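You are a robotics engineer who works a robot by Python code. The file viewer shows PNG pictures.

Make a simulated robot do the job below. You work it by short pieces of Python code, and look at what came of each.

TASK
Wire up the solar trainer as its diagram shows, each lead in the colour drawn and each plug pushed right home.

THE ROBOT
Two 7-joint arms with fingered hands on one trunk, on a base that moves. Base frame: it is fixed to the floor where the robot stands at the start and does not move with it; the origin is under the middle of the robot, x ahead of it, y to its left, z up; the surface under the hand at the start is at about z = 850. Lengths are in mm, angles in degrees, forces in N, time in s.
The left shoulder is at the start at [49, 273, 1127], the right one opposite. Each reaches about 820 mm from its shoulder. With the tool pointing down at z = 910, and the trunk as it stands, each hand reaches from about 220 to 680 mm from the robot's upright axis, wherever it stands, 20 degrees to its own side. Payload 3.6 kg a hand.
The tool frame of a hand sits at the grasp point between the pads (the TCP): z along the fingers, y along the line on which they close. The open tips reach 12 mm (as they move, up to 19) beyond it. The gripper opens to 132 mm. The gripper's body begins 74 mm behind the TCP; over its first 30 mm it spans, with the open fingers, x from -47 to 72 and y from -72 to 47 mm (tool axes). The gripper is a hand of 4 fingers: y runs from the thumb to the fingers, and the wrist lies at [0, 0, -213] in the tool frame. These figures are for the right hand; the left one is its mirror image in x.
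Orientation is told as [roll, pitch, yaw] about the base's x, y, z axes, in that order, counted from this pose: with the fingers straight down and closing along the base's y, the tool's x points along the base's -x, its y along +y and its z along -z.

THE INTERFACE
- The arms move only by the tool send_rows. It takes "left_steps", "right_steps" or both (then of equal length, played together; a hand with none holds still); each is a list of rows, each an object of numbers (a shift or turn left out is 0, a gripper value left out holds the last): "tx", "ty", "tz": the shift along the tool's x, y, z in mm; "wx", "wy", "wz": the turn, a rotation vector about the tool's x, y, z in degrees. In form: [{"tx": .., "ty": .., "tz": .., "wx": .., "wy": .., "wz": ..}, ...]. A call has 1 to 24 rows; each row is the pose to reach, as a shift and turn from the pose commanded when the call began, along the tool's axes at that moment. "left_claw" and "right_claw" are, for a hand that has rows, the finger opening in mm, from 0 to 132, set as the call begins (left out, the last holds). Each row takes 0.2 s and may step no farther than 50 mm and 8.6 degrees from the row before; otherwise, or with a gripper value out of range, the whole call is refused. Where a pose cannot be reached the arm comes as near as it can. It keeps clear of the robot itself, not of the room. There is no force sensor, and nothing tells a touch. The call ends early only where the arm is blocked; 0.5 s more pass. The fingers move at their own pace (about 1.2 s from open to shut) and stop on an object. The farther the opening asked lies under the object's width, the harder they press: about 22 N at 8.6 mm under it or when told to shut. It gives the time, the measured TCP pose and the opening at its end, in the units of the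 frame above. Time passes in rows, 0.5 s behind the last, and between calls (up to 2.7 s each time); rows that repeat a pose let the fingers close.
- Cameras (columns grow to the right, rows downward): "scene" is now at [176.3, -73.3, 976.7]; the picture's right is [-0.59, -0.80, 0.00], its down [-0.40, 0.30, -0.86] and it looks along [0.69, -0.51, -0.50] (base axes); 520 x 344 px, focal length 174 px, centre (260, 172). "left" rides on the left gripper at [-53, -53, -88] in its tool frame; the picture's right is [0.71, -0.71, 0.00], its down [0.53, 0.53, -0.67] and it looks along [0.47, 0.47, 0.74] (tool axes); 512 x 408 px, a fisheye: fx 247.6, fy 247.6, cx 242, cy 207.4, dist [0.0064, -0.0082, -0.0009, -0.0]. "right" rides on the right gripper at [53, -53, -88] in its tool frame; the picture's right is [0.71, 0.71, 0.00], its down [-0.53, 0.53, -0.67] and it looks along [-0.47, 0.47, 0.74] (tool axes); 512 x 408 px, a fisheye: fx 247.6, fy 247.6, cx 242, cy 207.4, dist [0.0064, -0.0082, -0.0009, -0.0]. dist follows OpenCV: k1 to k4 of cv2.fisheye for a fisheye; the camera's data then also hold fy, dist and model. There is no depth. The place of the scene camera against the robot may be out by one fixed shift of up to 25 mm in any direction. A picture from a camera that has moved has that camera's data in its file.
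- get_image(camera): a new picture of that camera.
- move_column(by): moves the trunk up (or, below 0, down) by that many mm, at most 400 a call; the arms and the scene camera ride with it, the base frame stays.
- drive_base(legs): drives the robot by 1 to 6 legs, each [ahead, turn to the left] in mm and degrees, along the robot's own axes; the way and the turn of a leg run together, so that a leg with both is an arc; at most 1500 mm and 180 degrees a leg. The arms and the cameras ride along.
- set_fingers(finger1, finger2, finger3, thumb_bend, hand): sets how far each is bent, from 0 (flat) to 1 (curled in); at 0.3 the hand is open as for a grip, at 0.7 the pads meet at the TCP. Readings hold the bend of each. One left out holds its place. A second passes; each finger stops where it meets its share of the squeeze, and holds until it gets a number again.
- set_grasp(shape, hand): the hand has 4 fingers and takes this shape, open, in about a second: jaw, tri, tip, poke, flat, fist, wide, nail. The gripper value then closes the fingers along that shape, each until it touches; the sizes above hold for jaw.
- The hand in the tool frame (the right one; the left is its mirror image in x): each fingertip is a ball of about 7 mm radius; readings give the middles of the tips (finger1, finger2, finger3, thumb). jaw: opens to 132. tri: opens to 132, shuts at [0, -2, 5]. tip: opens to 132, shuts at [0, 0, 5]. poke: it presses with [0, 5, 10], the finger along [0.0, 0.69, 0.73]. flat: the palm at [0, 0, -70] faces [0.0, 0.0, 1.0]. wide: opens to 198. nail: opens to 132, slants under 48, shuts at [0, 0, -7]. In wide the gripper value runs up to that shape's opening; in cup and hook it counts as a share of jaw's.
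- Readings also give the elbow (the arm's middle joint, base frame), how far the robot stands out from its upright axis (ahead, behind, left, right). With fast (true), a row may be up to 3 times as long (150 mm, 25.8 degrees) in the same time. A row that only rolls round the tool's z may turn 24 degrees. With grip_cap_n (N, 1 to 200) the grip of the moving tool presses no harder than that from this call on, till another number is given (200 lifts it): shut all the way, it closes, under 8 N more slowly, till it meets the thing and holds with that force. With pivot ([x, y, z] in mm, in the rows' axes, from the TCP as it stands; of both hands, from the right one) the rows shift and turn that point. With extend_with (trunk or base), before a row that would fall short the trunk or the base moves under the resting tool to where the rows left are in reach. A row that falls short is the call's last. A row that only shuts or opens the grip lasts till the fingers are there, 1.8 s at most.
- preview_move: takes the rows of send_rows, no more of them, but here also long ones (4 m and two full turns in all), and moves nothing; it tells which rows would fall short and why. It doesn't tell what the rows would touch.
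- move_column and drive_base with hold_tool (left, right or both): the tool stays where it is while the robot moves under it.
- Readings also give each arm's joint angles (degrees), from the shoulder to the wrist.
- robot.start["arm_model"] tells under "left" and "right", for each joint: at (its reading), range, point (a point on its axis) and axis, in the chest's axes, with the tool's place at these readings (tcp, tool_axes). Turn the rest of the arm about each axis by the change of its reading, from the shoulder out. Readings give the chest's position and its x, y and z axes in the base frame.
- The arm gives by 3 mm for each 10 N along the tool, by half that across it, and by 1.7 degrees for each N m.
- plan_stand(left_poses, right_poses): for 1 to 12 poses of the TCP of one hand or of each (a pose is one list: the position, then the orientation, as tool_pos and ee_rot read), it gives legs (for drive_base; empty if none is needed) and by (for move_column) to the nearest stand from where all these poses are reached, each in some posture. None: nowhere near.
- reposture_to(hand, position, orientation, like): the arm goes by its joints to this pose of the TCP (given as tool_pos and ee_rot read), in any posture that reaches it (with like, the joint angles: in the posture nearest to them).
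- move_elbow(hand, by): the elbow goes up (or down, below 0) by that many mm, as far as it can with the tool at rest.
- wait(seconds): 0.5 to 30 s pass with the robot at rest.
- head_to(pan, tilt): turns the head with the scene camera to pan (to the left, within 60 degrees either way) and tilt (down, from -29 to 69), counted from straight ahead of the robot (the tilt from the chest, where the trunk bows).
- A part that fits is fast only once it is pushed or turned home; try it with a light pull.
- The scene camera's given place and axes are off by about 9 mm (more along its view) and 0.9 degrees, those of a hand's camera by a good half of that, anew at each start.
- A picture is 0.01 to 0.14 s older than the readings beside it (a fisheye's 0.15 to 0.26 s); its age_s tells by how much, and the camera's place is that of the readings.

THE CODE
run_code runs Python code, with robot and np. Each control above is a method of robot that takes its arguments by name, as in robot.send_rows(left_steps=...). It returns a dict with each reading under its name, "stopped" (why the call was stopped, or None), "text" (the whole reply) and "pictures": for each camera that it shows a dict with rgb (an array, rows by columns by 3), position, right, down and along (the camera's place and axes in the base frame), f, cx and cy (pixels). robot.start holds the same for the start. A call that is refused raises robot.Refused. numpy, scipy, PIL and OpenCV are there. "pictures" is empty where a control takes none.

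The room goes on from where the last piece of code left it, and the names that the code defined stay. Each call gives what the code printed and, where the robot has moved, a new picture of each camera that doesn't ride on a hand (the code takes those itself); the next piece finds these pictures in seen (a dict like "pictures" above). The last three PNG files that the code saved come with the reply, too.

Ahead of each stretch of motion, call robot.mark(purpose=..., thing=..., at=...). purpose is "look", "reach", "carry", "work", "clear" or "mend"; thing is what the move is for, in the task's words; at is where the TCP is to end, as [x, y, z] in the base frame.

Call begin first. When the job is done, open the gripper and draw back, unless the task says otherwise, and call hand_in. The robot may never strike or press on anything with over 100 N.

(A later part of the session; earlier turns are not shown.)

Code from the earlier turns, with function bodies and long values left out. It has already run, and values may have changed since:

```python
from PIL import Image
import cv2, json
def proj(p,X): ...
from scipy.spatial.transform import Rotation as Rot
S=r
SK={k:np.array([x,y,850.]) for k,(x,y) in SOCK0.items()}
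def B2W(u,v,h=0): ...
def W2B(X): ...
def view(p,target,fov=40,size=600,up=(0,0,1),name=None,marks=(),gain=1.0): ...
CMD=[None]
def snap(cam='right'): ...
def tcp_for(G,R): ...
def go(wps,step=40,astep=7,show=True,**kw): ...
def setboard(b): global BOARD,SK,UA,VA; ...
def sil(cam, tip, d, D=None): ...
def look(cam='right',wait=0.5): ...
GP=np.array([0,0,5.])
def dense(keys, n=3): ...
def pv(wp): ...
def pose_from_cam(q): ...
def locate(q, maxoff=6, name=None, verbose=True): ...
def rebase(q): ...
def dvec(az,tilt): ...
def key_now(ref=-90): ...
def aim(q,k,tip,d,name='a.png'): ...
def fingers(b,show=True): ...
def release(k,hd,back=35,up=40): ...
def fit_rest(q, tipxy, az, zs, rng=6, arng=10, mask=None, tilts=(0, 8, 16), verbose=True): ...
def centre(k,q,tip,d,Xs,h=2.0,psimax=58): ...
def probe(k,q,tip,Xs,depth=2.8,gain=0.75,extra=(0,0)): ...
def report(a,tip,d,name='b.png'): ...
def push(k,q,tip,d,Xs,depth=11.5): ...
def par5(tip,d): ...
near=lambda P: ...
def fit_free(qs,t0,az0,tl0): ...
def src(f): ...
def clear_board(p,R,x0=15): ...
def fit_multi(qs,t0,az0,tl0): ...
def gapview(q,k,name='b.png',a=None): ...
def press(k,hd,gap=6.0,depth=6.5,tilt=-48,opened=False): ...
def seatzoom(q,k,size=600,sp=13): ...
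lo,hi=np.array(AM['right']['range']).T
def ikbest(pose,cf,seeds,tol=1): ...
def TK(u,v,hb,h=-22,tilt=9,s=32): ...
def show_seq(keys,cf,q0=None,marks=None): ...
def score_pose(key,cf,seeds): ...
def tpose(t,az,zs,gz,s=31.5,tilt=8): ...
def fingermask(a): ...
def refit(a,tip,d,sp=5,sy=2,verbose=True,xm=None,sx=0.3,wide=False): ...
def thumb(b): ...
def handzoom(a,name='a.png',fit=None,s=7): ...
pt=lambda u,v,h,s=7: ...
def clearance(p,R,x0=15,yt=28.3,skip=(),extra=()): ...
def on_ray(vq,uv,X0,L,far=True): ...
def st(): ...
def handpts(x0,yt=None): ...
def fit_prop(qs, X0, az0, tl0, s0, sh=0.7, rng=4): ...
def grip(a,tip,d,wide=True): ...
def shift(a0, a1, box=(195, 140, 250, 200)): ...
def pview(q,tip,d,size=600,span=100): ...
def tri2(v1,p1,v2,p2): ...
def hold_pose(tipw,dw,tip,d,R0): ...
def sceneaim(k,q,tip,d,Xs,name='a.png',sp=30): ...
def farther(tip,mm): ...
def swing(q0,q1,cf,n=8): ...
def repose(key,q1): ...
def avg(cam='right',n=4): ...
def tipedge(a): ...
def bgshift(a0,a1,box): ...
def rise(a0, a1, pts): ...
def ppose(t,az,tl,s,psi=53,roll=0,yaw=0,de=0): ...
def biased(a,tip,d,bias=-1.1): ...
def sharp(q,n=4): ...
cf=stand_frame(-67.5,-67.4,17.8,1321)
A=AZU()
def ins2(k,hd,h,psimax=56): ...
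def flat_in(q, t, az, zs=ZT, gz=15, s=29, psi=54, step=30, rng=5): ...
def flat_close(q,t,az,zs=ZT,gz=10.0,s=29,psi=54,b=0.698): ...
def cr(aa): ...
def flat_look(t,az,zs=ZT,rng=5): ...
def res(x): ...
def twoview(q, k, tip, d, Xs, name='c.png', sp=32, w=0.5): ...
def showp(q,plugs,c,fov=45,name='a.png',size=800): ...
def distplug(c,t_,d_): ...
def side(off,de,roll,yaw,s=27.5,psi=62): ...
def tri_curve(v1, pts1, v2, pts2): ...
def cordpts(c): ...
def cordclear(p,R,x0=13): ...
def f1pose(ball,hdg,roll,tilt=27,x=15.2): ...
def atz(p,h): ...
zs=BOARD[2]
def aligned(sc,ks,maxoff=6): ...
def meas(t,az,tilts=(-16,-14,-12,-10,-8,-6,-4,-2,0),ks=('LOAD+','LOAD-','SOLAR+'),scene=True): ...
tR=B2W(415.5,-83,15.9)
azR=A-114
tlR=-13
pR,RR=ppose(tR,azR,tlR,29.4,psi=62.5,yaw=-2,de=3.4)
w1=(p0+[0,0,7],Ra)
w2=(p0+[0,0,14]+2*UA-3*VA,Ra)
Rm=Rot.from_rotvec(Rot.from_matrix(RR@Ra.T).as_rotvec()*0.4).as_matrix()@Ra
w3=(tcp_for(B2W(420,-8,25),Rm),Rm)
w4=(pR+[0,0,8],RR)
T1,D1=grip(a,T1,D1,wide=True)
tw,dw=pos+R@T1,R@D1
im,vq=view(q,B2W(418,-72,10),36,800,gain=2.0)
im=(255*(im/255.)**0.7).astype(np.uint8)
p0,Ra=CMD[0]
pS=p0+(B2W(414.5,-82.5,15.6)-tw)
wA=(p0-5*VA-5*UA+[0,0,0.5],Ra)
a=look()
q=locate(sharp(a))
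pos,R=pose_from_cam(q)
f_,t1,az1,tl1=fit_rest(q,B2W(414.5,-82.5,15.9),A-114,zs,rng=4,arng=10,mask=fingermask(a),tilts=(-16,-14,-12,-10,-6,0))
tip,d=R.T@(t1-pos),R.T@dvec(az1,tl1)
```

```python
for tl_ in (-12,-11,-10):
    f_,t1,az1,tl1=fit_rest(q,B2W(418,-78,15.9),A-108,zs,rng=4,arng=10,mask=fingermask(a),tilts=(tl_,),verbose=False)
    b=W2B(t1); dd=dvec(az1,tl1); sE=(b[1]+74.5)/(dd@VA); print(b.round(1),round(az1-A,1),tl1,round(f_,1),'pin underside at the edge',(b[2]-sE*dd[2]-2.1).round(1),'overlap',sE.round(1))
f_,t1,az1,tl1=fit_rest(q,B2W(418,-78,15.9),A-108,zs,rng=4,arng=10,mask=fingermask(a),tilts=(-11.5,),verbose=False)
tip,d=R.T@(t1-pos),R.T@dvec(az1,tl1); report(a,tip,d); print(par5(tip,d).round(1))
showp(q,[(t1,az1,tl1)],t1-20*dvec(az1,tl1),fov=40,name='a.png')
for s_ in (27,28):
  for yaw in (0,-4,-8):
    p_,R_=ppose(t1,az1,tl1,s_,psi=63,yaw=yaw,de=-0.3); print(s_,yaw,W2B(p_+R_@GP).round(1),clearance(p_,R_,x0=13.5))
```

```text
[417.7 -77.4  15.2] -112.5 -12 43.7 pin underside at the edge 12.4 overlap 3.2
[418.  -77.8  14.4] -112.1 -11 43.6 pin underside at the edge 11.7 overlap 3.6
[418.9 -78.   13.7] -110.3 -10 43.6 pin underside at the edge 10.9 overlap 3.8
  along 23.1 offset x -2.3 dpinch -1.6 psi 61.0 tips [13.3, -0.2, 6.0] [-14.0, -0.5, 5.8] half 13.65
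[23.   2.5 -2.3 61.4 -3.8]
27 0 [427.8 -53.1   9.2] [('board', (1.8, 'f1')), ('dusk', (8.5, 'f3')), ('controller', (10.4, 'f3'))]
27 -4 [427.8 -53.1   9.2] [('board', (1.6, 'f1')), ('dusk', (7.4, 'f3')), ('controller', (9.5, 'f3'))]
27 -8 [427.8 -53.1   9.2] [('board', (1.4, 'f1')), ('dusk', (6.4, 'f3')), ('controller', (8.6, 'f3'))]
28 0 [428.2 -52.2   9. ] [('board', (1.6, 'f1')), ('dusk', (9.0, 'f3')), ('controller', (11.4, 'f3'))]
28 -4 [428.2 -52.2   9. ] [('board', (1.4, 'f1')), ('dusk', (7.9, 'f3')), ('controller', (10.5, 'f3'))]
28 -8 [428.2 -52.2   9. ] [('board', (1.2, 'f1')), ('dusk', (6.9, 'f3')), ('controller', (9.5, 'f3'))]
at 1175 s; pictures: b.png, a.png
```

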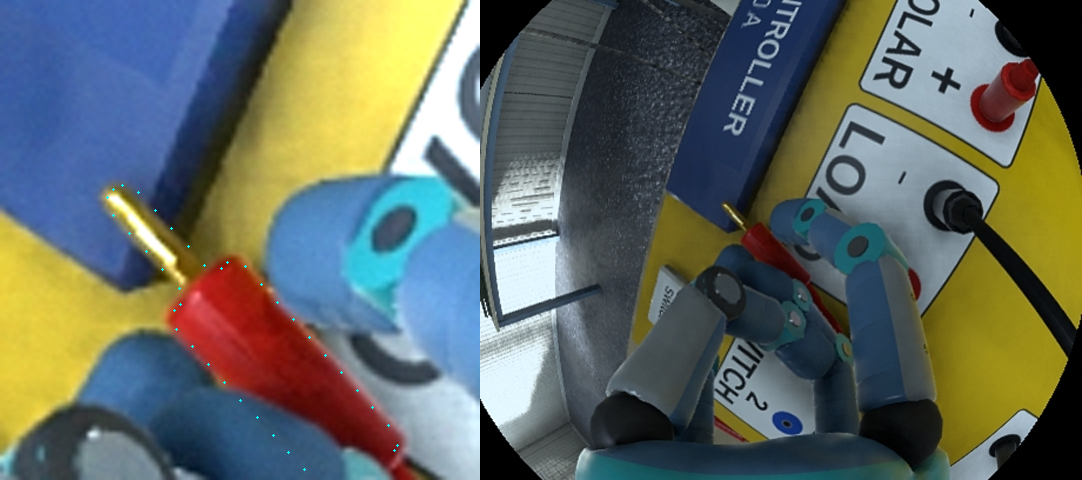

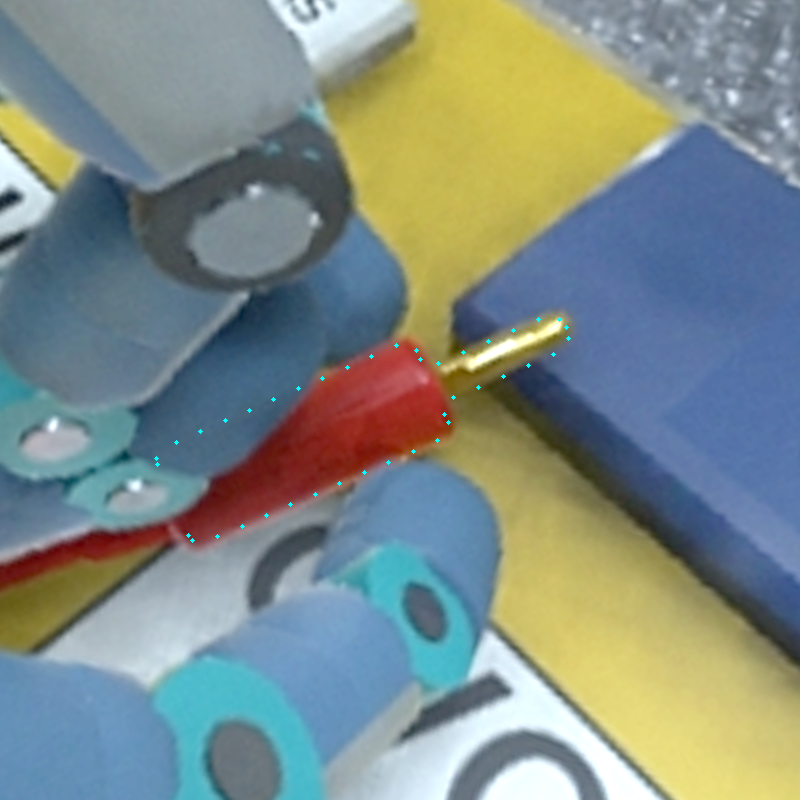

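```python
rebase(q); p0,Ra=CMD[0]
G1=t1-26.5*dvec(az1,tl1); e_=Ra@np.array([0,np.cos(np.radians(61.4)),np.sin(np.radians(61.4))])
p_=tcp_for(G1+0.4*e_+0.4*Ra[:,0],Ra); print(W2B(p_+Ra@GP).round(1),clearance(p_,Ra,x0=13.5))
go([(p0-1.3*Ra[:,0]+[0,0,-0.7],Ra),(p_,Ra)],step=5,astep=4)
a=snap('right'); q=locate(a,verbose=False); pos,R=pose_from_cam(q); print('G',W2B(pos+R@GP).round(1))
Image.fromarray(cr(a)).save('a.png')
fingers(0.685)
a=look(); q=locate(sharp(a)); pos,R=pose_from_cam(q); print('G',W2B(pos+R@GP).round(1),tipedge(a))
tip,d=R.T@(t1-pos),R.T@dvec(az1,tl1); T1,D1=grip(sharp(a),tip,d,wide=True)
```

```text
[427.3 -53.4   9.2] [('board', (1.6, 'f1')), ('dusk', (7.6, 'f3')), ('controller', (9.0, 'f3'))]
t 1176.0 stop None pos [138.7, -385.1, 862.1] [-40.0, -0.7, -130.6] q [-4.8, 81.8, -54.7, 112.0, 104.2, -49.5, 61.7] elb [139.8, -620.0, 1254.5] chest [-63.2, -66.7, 1320.9] [-67.5, -67.4, 17.8]
  meas-cmd [ 0.6 -2.  -1.3] [-0.1  0.  -0. ]
G [428.1 -54.4   8.7]
  tips [10.3, 0.4, 5.4] [-10.8, -0.5, 5.4]
located by 1 sockets: shift [-1.3  0.6 -0.5] rot [ 0.06 -0.03  0.02] rms 0.03
G [428.3 -53.3   8.5] (245, 323)
  refit along,delta,x,psi,yaw [26.9 -2.  -0.2 61.4 -3.7] tip [ -2.  -24.6  16.1] score 34.6
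  along 26.9 offset x -0.2 dpinch -2.5 psi 61.0 tips [10.3, 0.4, 5.4] [-10.8, -0.5, 5.4] half 10.55
at 1178 s; pictures: scene, a.png, b.png
```

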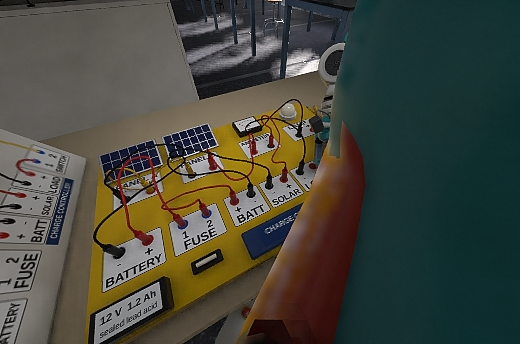

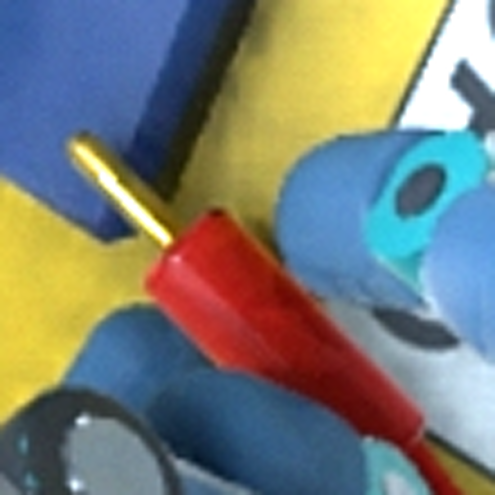

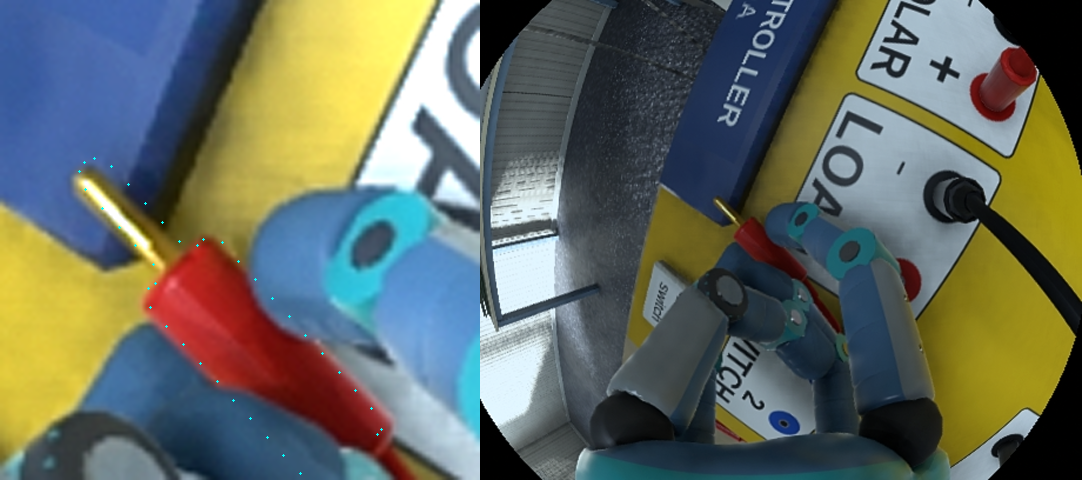

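```python
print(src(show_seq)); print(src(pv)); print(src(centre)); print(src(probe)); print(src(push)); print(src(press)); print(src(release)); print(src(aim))
TIP,DIR=T1,D1
rebase(q); k0=key_now(-200); print(np.round(k0,1))
K=[k0,[429,-52,28,k0[3]+1,8],[432,-38,58,A-85,35],[426,-16,68,A-35,70],[419,-3,58,A+5,94]]
wp=dense(K)+[ins2('LOAD+',A+15,14,57)]
print(pv(wp))
for w in wp[::2]+[wp[-1]]: print(W2B(w[0]+w[1]@GP).round(),W2B(w[0]+w[1]@TIP).round(),clearance(*w,x0=11)[:2],cordclear(*w))
```

```text
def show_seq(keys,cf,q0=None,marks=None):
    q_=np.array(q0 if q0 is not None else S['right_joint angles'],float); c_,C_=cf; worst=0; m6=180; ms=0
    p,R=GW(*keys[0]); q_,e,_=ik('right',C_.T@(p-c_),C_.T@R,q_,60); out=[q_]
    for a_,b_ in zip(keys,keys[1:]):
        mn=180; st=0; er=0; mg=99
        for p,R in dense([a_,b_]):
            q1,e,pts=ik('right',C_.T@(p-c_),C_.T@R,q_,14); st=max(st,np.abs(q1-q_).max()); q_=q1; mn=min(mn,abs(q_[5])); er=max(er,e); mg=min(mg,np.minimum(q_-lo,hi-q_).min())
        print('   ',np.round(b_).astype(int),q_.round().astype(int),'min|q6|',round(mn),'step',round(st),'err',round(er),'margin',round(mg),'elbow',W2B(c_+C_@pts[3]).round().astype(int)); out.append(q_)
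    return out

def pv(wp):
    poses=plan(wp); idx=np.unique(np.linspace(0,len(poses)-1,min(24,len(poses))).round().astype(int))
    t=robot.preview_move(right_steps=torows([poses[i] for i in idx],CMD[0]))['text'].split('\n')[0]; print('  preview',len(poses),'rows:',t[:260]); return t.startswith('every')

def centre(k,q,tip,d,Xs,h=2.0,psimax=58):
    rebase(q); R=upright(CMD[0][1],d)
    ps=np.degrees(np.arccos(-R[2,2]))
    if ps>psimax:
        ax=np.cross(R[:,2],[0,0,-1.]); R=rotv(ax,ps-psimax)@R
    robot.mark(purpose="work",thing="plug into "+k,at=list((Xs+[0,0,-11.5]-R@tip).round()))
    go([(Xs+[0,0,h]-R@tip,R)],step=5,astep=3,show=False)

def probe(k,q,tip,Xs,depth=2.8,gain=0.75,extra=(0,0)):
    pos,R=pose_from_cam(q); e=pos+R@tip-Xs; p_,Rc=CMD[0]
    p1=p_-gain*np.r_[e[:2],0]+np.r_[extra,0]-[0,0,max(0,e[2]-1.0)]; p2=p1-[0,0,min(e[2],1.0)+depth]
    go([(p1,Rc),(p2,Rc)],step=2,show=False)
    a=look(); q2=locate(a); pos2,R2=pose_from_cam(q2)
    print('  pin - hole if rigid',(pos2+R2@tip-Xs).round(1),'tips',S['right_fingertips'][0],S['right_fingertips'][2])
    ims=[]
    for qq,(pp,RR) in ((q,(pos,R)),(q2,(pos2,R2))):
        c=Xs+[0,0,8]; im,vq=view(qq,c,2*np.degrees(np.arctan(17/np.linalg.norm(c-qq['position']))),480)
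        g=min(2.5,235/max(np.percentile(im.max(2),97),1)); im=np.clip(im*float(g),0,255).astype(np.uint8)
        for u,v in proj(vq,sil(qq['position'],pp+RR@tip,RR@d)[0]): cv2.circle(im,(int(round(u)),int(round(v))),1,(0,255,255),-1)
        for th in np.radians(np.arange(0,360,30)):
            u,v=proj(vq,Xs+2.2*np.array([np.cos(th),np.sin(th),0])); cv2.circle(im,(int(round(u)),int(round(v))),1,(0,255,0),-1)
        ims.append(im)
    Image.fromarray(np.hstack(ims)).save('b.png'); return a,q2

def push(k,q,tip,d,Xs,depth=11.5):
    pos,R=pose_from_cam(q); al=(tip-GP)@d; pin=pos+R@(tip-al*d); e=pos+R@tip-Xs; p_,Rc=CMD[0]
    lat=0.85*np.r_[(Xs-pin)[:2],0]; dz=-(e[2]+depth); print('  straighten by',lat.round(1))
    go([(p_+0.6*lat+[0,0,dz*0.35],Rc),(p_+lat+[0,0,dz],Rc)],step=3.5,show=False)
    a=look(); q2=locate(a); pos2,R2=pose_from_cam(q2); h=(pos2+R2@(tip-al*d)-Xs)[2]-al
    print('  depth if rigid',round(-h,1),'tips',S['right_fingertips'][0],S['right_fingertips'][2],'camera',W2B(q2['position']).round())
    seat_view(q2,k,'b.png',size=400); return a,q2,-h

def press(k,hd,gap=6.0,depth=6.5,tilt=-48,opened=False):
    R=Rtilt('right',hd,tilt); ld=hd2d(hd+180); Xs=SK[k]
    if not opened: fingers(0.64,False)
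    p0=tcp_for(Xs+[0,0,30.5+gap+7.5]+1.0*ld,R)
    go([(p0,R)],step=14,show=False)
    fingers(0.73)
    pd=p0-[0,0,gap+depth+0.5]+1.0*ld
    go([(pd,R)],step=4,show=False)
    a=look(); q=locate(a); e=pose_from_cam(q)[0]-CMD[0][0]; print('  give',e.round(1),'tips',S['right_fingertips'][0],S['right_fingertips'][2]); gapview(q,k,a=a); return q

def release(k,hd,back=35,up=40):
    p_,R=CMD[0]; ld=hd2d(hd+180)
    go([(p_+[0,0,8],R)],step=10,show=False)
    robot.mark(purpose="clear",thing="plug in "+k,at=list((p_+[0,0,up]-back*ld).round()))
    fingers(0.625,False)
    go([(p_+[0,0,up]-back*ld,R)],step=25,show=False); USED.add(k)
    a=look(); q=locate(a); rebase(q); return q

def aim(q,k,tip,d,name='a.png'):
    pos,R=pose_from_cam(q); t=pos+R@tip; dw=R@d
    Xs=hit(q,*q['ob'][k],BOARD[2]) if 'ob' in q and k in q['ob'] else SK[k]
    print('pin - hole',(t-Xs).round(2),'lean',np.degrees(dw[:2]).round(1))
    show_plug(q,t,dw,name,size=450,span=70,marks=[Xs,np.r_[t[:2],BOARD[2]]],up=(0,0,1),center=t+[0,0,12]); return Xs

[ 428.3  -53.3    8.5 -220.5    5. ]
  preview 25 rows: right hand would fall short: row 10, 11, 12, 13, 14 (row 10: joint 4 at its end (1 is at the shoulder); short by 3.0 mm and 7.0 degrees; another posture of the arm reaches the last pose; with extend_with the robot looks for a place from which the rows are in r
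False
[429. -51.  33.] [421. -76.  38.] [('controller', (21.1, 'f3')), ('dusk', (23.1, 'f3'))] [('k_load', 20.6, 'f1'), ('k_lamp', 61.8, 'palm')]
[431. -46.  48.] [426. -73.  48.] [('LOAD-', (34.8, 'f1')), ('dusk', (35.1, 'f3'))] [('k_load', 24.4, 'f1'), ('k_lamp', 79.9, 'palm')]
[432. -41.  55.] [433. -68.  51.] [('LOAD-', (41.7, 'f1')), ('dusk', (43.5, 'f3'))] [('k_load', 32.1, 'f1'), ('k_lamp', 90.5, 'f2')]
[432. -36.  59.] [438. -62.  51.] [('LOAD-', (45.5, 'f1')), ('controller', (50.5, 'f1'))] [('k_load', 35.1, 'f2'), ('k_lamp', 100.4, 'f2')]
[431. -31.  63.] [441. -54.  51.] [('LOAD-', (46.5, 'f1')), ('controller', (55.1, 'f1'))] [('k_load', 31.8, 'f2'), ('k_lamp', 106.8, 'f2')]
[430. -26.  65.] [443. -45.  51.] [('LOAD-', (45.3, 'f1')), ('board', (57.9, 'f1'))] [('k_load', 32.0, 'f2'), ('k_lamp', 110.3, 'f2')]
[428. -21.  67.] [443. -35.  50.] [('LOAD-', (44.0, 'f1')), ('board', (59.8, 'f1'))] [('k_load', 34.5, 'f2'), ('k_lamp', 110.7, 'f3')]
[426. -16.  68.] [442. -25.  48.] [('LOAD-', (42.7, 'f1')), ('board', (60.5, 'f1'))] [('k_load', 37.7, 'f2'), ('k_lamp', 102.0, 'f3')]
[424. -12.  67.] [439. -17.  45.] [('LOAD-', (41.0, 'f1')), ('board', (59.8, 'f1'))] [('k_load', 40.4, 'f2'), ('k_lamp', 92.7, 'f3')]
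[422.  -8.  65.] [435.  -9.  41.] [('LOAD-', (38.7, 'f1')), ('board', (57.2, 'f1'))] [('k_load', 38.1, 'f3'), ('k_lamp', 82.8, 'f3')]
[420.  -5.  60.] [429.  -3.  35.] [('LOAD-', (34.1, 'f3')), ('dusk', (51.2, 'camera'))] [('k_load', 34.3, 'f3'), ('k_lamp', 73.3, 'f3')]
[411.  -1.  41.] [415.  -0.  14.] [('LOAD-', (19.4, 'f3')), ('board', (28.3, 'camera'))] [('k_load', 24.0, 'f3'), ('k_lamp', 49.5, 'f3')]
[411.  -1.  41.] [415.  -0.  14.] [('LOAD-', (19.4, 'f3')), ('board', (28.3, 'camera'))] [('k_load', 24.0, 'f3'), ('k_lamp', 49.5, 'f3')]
at 1178 s; pictures: scene
```

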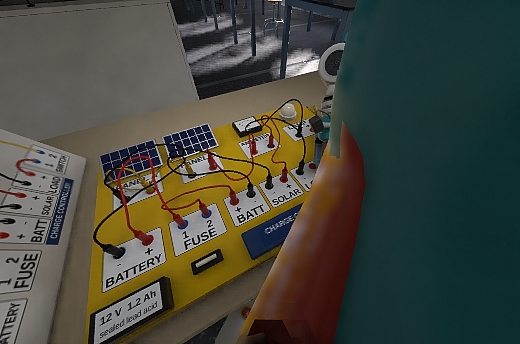

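```python
cands={
'a':[k0,[429,-52,28,k0[3]+1,8],[436,-36,58,A-75,22],[434,-16,68,A-25,45],[422,-3,60,A+10,85]],
'b':[k0,[429,-52,28,k0[3]+1,8],[440,-30,62,A-70,28],[440,-10,70,A-15,55],[422,-3,60,A+12,90]],
}
for nm,K in cands.items():
    print(nm); show_seq(K,cf)
    wp=dense(K)+[ins2('LOAD+',A+15,14,57)]; pv(wp)
    print(min(clearance(*w,x0=11)[0][1][0] for w in wp[2:]),[min(cordclear(*w)[i][1] for w in wp) for i in (0,1)])
print(lo,hi)
```

```text
a
    [ 429  -52   28 -220    8] [ -5  86 -54 118 101 -47  65] min|q6| 47 step 3 err 0 margin 26 elbow [660  11 425]
    [ 436  -36   58 -180   22] [  5  87 -57 133  71 -65  65] min|q6| 50 step 5 err 0 margin 11 elbow [646  34 431]
    [ 434  -16   68 -130   45] [-40  47  -1 142  38 -91  -8] min|q6| 66 step 24 err 5 margin 2 elbow [ 668 -182  305]
    [422  -3  60 -95  85] [-51  57   6 120  96 -50 -86] min|q6| 47 step 13 err 3 margin 2 elbow [ 703 -181  377]
  preview 26 rows: every row is in reach
19.4 [17.1, 49.5]
b
    [ 429  -52   28 -220    8] [ -5  86 -54 118 101 -47  65] min|q6| 47 step 3 err 0 margin 26 elbow [660  11 425]
    [ 440  -30   62 -175   28] [  4  89 -57 137  63 -63  66] min|q6| 49 step 6 err 0 margin 7 elbow [650  30 444]
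    [ 440  -10   70 -120   55] [-50  57   3 141  45 -67 -18] min|q6| 64 step 24 err 4 margin 2 elbow [ 701 -181  371]
    [422  -3  60 -93  90] [-50  61   3 115 108 -49 -97] min|q6| 39 step 15 err 0 margin 5 elbow [ 705 -164  384]
  preview 26 rows: every row is in reach
19.4 [20.7, 49.5]
[ -66.  -23. -147.    2. -164. -115. -172.] [170. 147. 147. 144. 164. 115. 172.]
at 1178 s; pictures: scene
```

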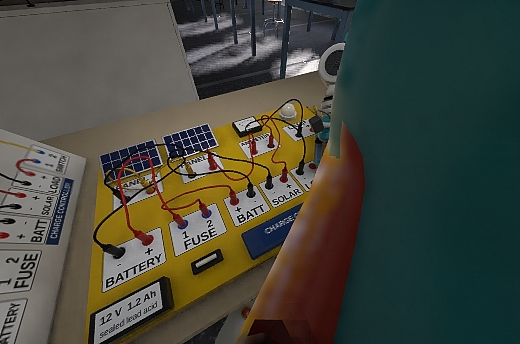

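```python
cands={
'c':[k0,[429,-52,26,k0[3]+1,8],[444,-24,44,A-72,22],[450,0,52,A-20,46],[426,0,54,A+12,86]],
'd':[k0,[429,-52,26,k0[3]+1,8],[448,-16,42,A-65,18],[455,8,50,A-8,42],[428,2,54,A+16,86]],
}
for nm,K in cands.items():
    print(nm); show_seq(K,cf)
    wp=dense(K)+[ins2('LOAD+',A+15,14,57)]; pv(wp)
    print(min((clearance(*w,x0=11)[0][1][0],clearance(*w,x0=11)[0]) for w in wp[2:]),[min(cordclear(*w)[i][1] for w in wp) for i in (0,1)],min(W2B(w[0]+w[1]@TIP)[2] for w in wp[1:-1]))
```

```text
c
    [ 429  -52   26 -220    8] [ -5  86 -54 117 101 -47  65] min|q6| 47 step 3 err 0 margin 27 elbow [660  11 423]
    [ 444  -24   44 -177   22] [  6  85 -58 129  71 -65  60] min|q6| 50 step 5 err 0 margin 15 elbow [644  35 424]
    [ 450    0   52 -125   46] [ -1  95 -63 140  34 -49  31] min|q6| 49 step 5 err 0 margin 4 elbow [658  21 473]
    [426   0  54 -93  86] [-19  97 -54 118  -4  18  29] min|q6| 0 step 9 err 0 margin 4 elbow [673  -3 485]
  preview 27 rows: every row is in reach
(19.4, ('LOAD-', (19.4, 'f3'))) [19.1, 49.5] 29.518978502120945
d
    [ 429  -52   26 -220    8] [ -5  86 -54 117 101 -47  65] min|q6| 47 step 3 err 0 margin 27 elbow [660  11 423]
    [ 448  -16   42 -170   18] [ 10  83 -59 125  75 -71  51] min|q6| 51 step 4 err 0 margin 19 elbow [634  43 411]
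    [ 455    8   50 -113   42] [  4  94 -65 139  38 -54  17] min|q6| 54 step 6 err 0 margin 5 elbow [653  28 466]
    [428   2  54 -89  86] [  28   99 -106  118   19   21    6] min|q6| 3 step 21 err 0 margin 5 elbow [643  41 497]
  preview 28 rows: every row is in reach
(19.4, ('LOAD-', (19.4, 'f3'))) [12.9, 46.4] 29.518978502120945
at 1178 s; pictures: scene
```

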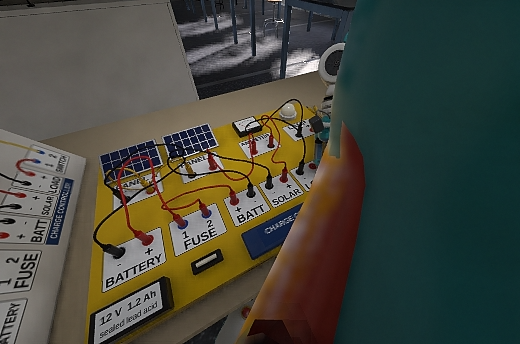

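```python
k='LOAD+'; hd=A+15
wp=dense(cands['c'])+[ins2(k,hd,14,57)]
robot.mark(purpose='carry',thing='red lead plug to LOAD+',at=[float(x) for x in wp[-1][0].round()])
go(wp)
a=look(); q=locate(sharp(a)); T1,D1=grip(sharp(a),TIP,DIR,wide=True); Xs=aim(q,k,T1,D1,'a.png')
```

```text
t 1184.1 stop None pos [189.2, -382.9, 894.9] [57.0, 3.9, 0.7] q [-9.2, 87.9, -63.7, 103.3, -0.8, 40.2, 25.8] elb [126.9, -629.6, 1286.3] chest [-63.2, -66.7, 1320.9] [-67.5, -67.4, 17.8]
  meas-cmd [-1.  -0.2  1. ] [0.1 0.3 0. ]
located by 2 sockets: shift [0.4 0.  0.3] rot [-0.01 -0.   -0.01] rms 0.0
  refit along,delta,x,psi,yaw [28.5 -2.3  0.5 61.  -1.9] tip [ -0.5 -26.   16.9] score 54.4
  along 28.5 offset x 0.5 dpinch -1.4 psi 61.0 tips [10.3, 0.4, 5.4] [-9.7, 0.1, 5.9] half 10.0
pin - hole [-3.12 -0.69 12.63] lean [-1.8 -4.1]
at 1185 s; pictures: scene, b.png, a.png
```

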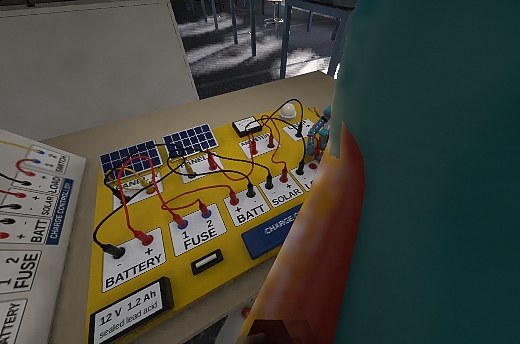

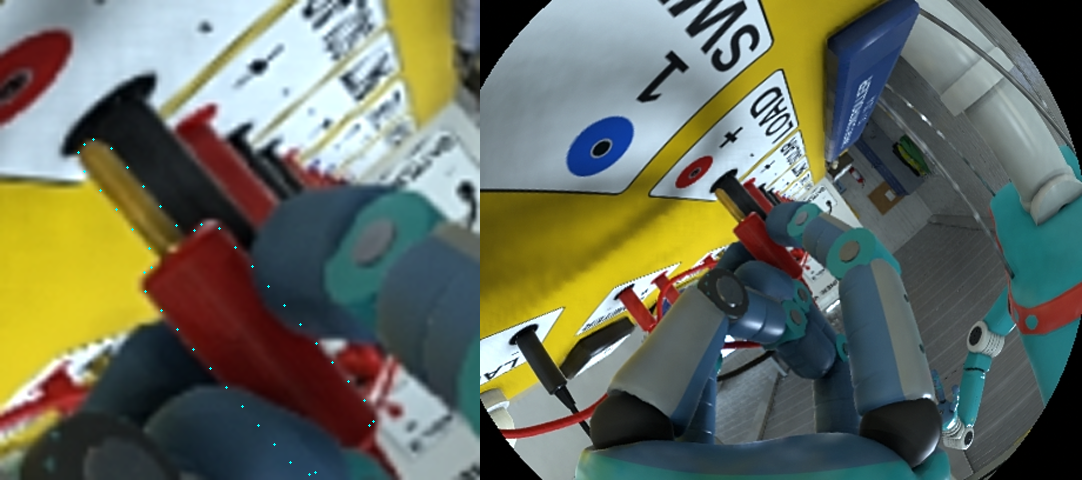

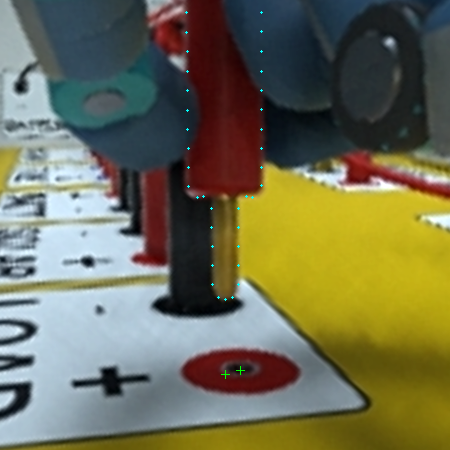

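```python
T2,D2=twoview(q,k,T1,D1,Xs)
```

```text
scene shifted [-2.4  0.8  0. ]
  two views [29.  -0.1 -0.7 61.2 -1.5] pin-hole [-2.2  1.3 12. ] lean [-2.3 -4.4]
at 1185 s; pictures: c.png
```

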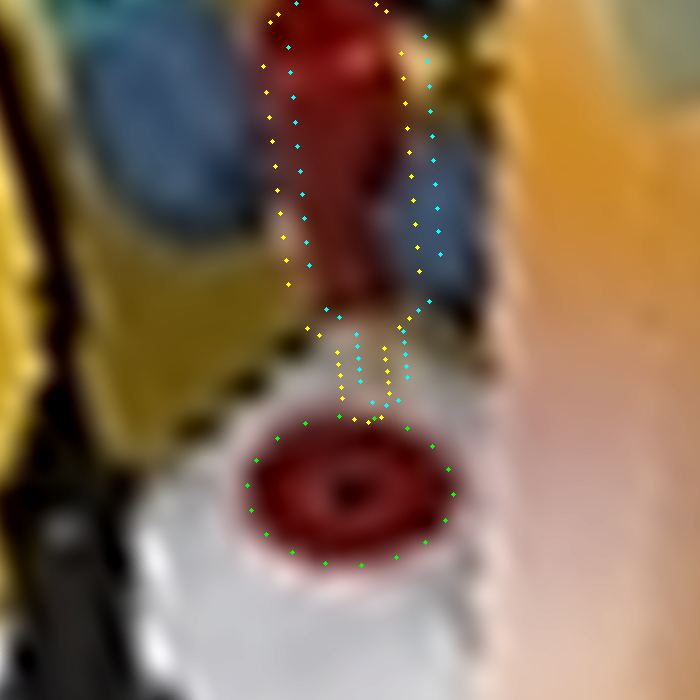

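```python
TIP=0.8*T2+0.2*T1; DIR=D2
centre(k,q,TIP,DIR,Xs,2.7,psimax=58)
a=look(); q=locate(sharp(a)); Xs=aim(q,k,TIP,DIR,'a.png')
T1,D1=grip(sharp(a),TIP,DIR,wide=False); T2,D2=twoview(q,k,T1,D1,Xs)
```

```text
located by 2 sockets: shift [-0.4 -1.6 -0.4] rot [0.02 0.03 0.  ] rms 0.05
pin - hole [0.27 0.23 2.18] lean [ 0.2 -2.9]
  refit along,delta,x,psi,yaw [28.1 -1.1  0.5 65.2 -1. ] tip [ -0.  -25.9  15.8] score 52.3
  along 28.1 offset x 0.5 dpinch -0.3 psi 65.0 tips [10.3, 0.4, 5.4] [-9.7, 0.1, 5.9] half 10.0
  scene shifted [-2.2  1.   0. ]
  two views [27.9 -0.5  0.2 66.  -0.7] pin-hole [-0.7 -2.1  3.4] lean [-0.5 -7.6]
at 1186 s; pictures: scene, a.png, b.png, c.png
```

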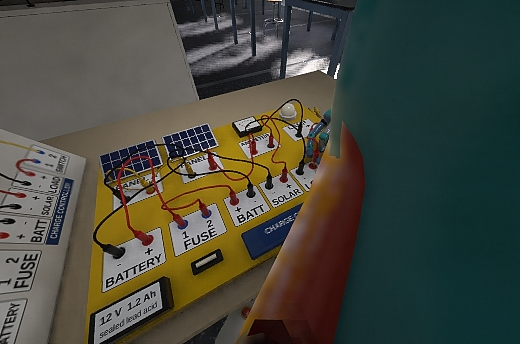

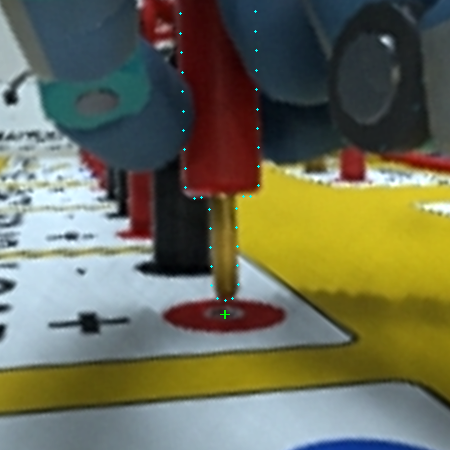

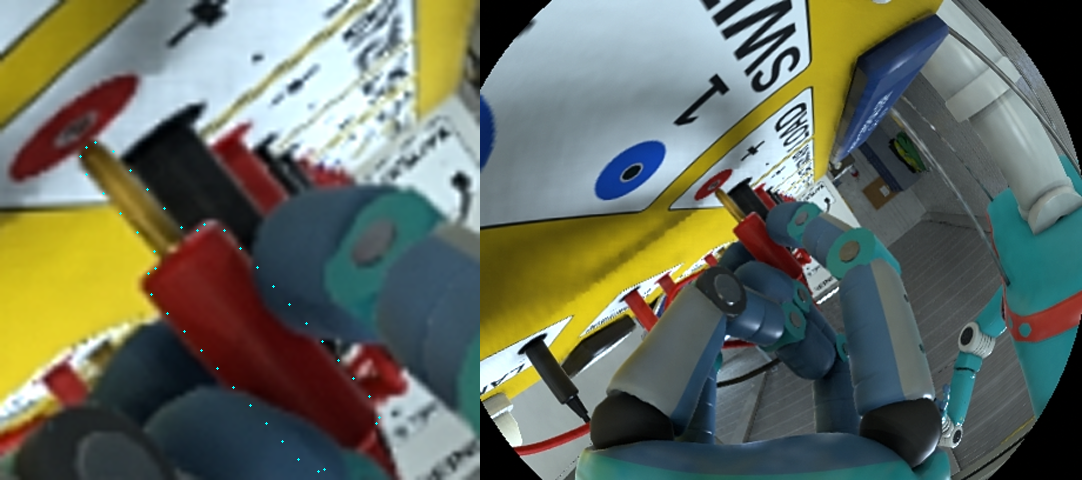

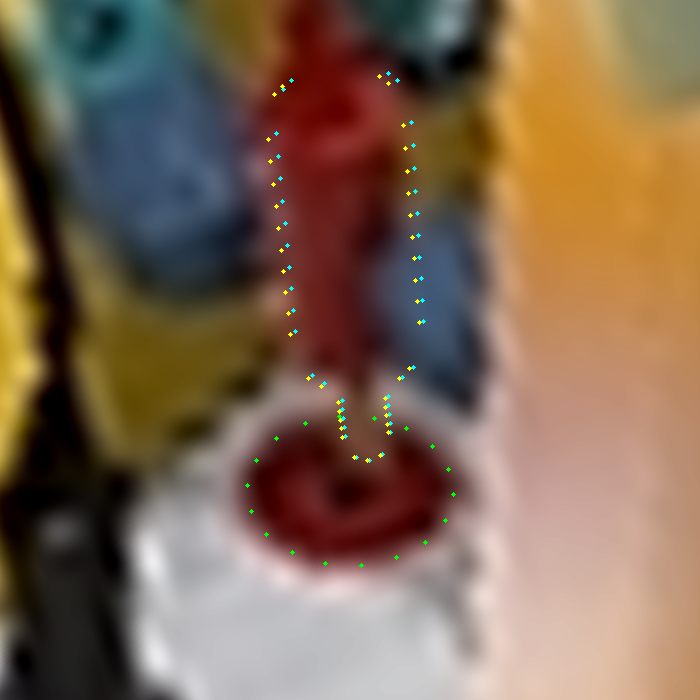

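```python
TIP=0.8*T2+0.2*TIP; DIR=(D2+DIR)/np.linalg.norm(D2+DIR); d=DIR
a,q2=probe(k,q,TIP,Xs,depth=3,gain=0.85)
Image.fromarray(cr(a)).save('a.png')
```

```text
located by 2 sockets: shift [ 0.7 -0.5 -0.6] rot [-0.04 -0.03  0.  ] rms 0.03
  pin - hole if rigid [ 0.3 -0.7 -2.9] tips [10.3, 0.4, 5.4] [-9.7, 0.1, 5.9]
at 1188 s; pictures: scene, b.png, a.png
```

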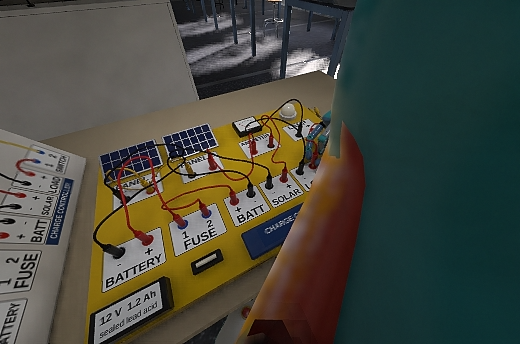

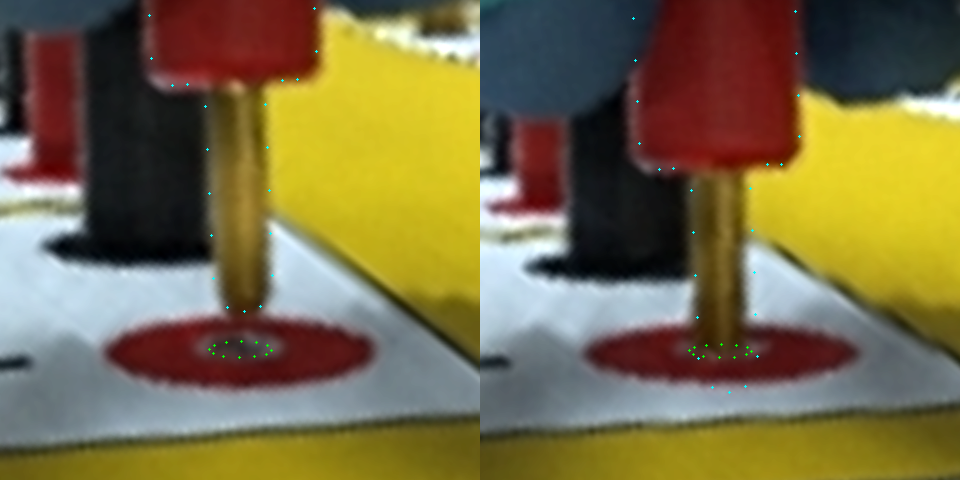

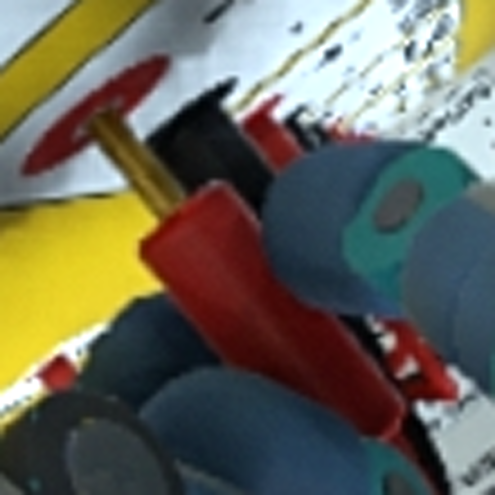

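```python
print(clearance(CMD[0][0]-[0,0,5],CMD[0][1],x0=11))
a,q3,dep=push(k,q2,TIP,DIR,Xs,7.5); gapview(q3,k,'a.png',a=a)
```

```text
[('board', (4.0, 'camera')), ('LOAD-', (20.0, 'f3')), ('dusk', (24.4, 'camera'))]
  straighten by [-0.4 -1.6  0. ]
located by 2 sockets: shift [-1.   0.3 -0.4] rot [-0.06  0.02  0.02] rms 0.06
  depth if rigid 6.3 tips [10.3, 0.4, 5.4] [-9.3, -0.2, 4.2] camera [527. -26.  22.]
at 1190 s; pictures: scene, b.png, a.png
```

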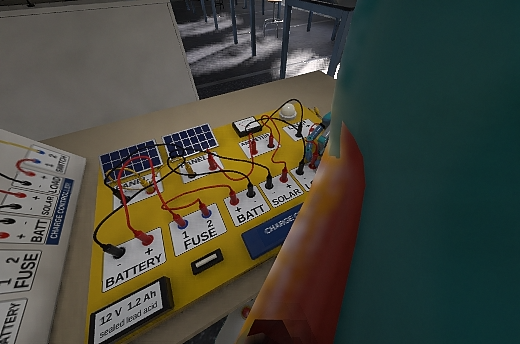

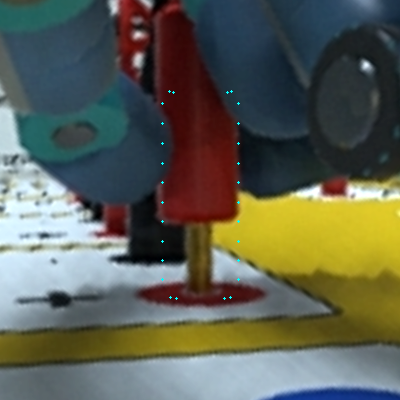

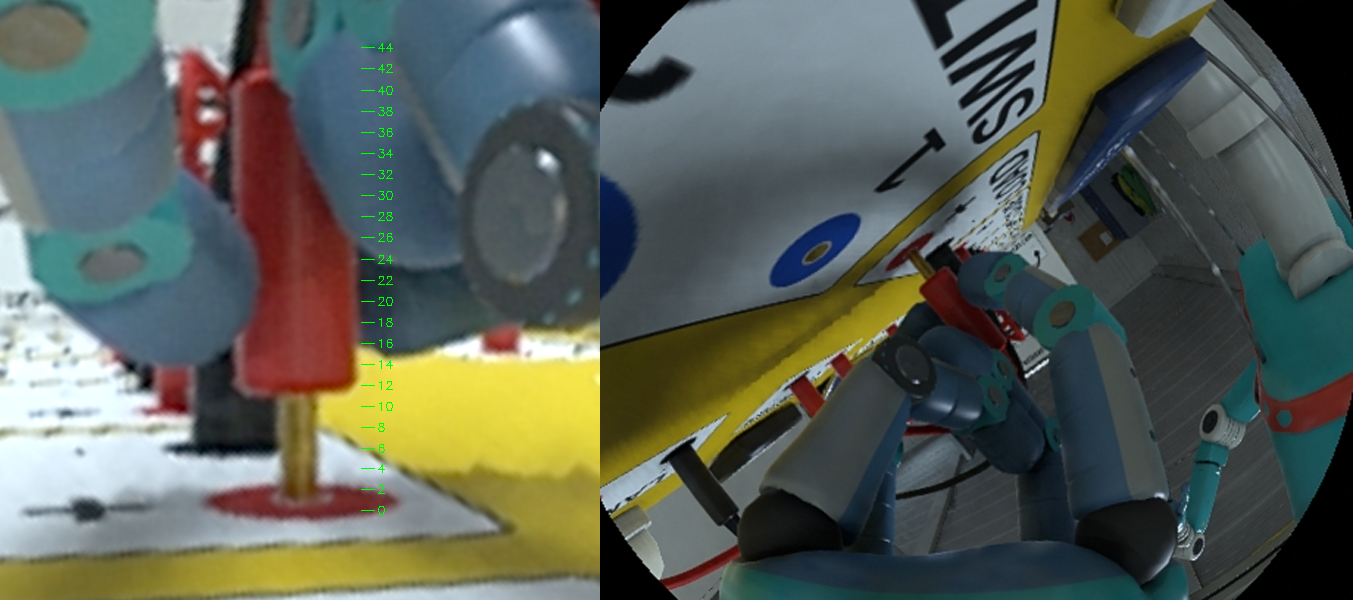

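```python
rebase(q3); robot.mark(purpose='work',thing='press the red plug home in LOAD+',at=[float(x) for x in (SK[k]+[0,0,33]).round()])
q=press(k,hd,10.6)
```

```text
tips [6.6, 0.7, 5.2] [-7.0, 0.0, 4.7]
located by 2 sockets: shift [-0.8 -0.4  0.1] rot [0.01 0.03 0.01] rms 0.03
  give [ 0.1 -0.1 10.9] tips [7.3, 0.0, 2.5] [-7.4, 0.1, 3.6]
at 1195 s; pictures: scene, b.png
```

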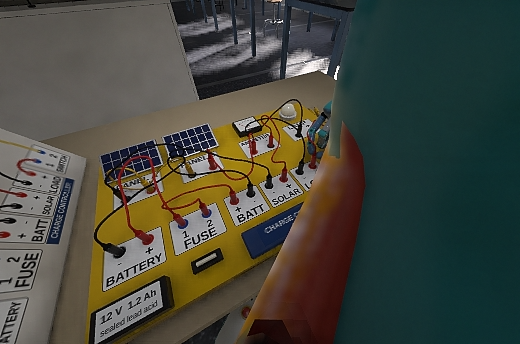

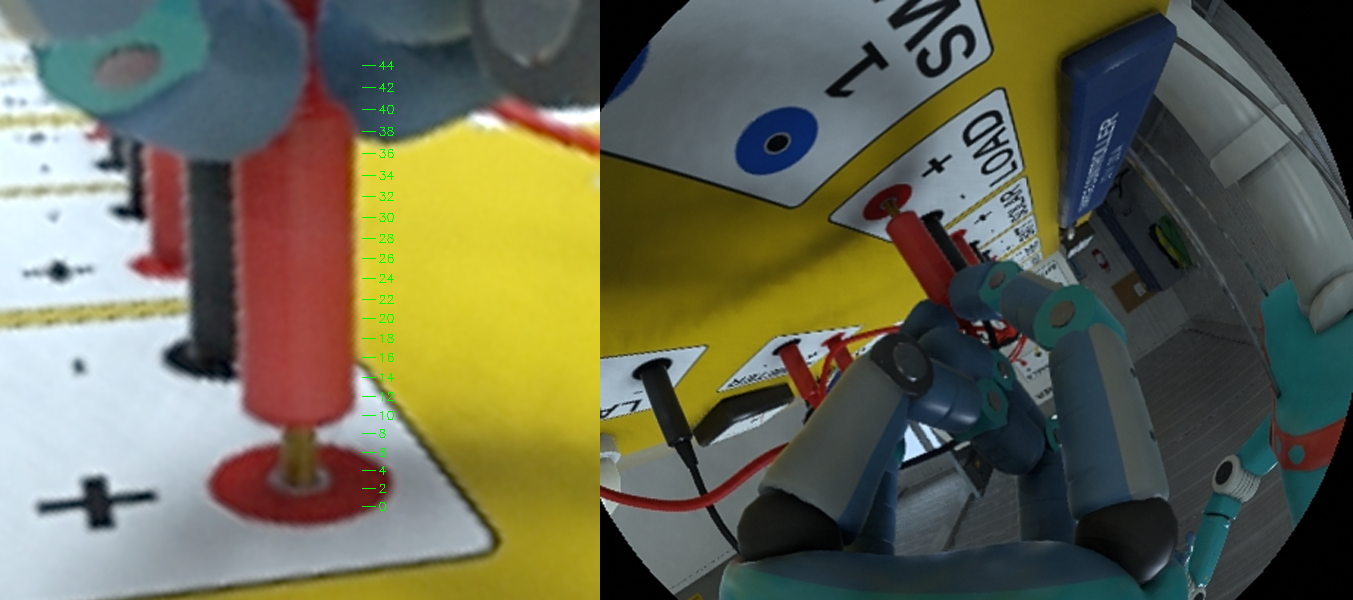

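```python
sc2=aligned(avg('scene',10),['LOAD+','LOAD-','SOLAR+'])
Xs=SK[k]; im,vq=view(sc2,Xs+[0,0,22],12,800,gain=1.5)
for u,v in proj(vq,sil(sc2['position'],Xs+[0,0,8.5-16],np.array([0,0,-1.]))[0]): cv2.circle(im,(int(round(u)),int(round(v))),2,(0,255,255),-1)
Image.fromarray(im).save('a.png')
lf=aligned(avg('left',10),['LOAD+','LOAD-','SOLAR+','SW1','L+'])
im,vq=view(lf,Xs+[30,-30,30],22,800,gain=1.5); Image.fromarray(im).save('c.png')
pos,R=pose_from_cam(q); print(W2B(pos+R@GP).round(1),W2B(CMD[0][0]+CMD[0][1]@GP).round(1),np.degrees(Rot.from_matrix(R@CMD[0][1].T).as_rotvec()).round(1),clearance(pos,R,x0=7))
for f in (0,2): print(W2B(pos+R@np.array(S['right_fingertips'][f])).round(1))
print(S['text'] if 'text' in S else S.keys())
```

```text
LOAD+ [-2.6  0.9  0. ]
LOAD- [-2.5  0.6  0. ]
SOLAR+ [-2.5  0.6  0. ]
LOAD+ [-1.2 -1.   0. ]
LOAD- [-1.3 -1.3  0. ]
SOLAR+ [-1.4 -1.6  0. ]
L+ [-1.1 -1.4  0. ]
[ 4.131e+02 -4.000e-01  4.190e+01] [413.1  -0.5  31. ] [ 0.7 -0.3  0.2] [('LOAD-', (21.8, 'f3')), ('board', (34.5, 'f1')), ('dusk', (43.7, 'camera'))]
[416.9  -6.9  43.5]
[412.1   7.   42.9]
clock: 1195.2
left_tool_pos: [335.3, 54.8, 1400.2]
left_ee_rot: [-0.1, 0.1, 17.8]
left_opening: 131.9
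left_shape: jaw
left_bend: [0.3, 0.3, 0.3, 0.3]
left_fingertips: [[-73.4, 0.1, 4.8], [0.0, 72.2, 4.3], [73.3, 0.2, 5.2], [0.1, -73.0, 4.8]]
left_joint angles: [116.5, 23.2, -61.3, 63.4, -69.8, 112.0, -17.6]
left_elbow: [164.3, 251.9, 1497.5]
right_tool_pos: [191.1, -385.2, 897.1]
right_ee_rot: [48.6, -0.3, 0.7]
right_opening: 33.3
right_shape: fingers
right_bend: [0.71, 0.86, 0.7, 1.0]
right_fingertips: [[7.3, 0.0, 2.5], [0.9, -4.4, -21.2], [-7.4, 0.1, 3.6], [-0.7, 24.0, -38.5]]
right_joint angles: [-10.6, 91.9, -62.3, 111.0, -0.9, 27.8, 23.6]
right_elbow: [129.0, -632.8, 1305.8]
trunk travel left (down, up): [-598.0, 78.0]
robot x, y, heading: [-67.5, -67.4, 17.8]
stands out: [498.0, 250.0, 343.0, 654.0]
chest position: [-64.0, -66.6, 1319.4]
chest axes: [[0.9517, 0.307, -0.001], [-0.307, 0.9517, -0.0013], [0.0006, 0.0015, 1.0]]
head pan, tilt: [-60.0, 50.1]
at 1195 s; pictures: a.png, c.png
```

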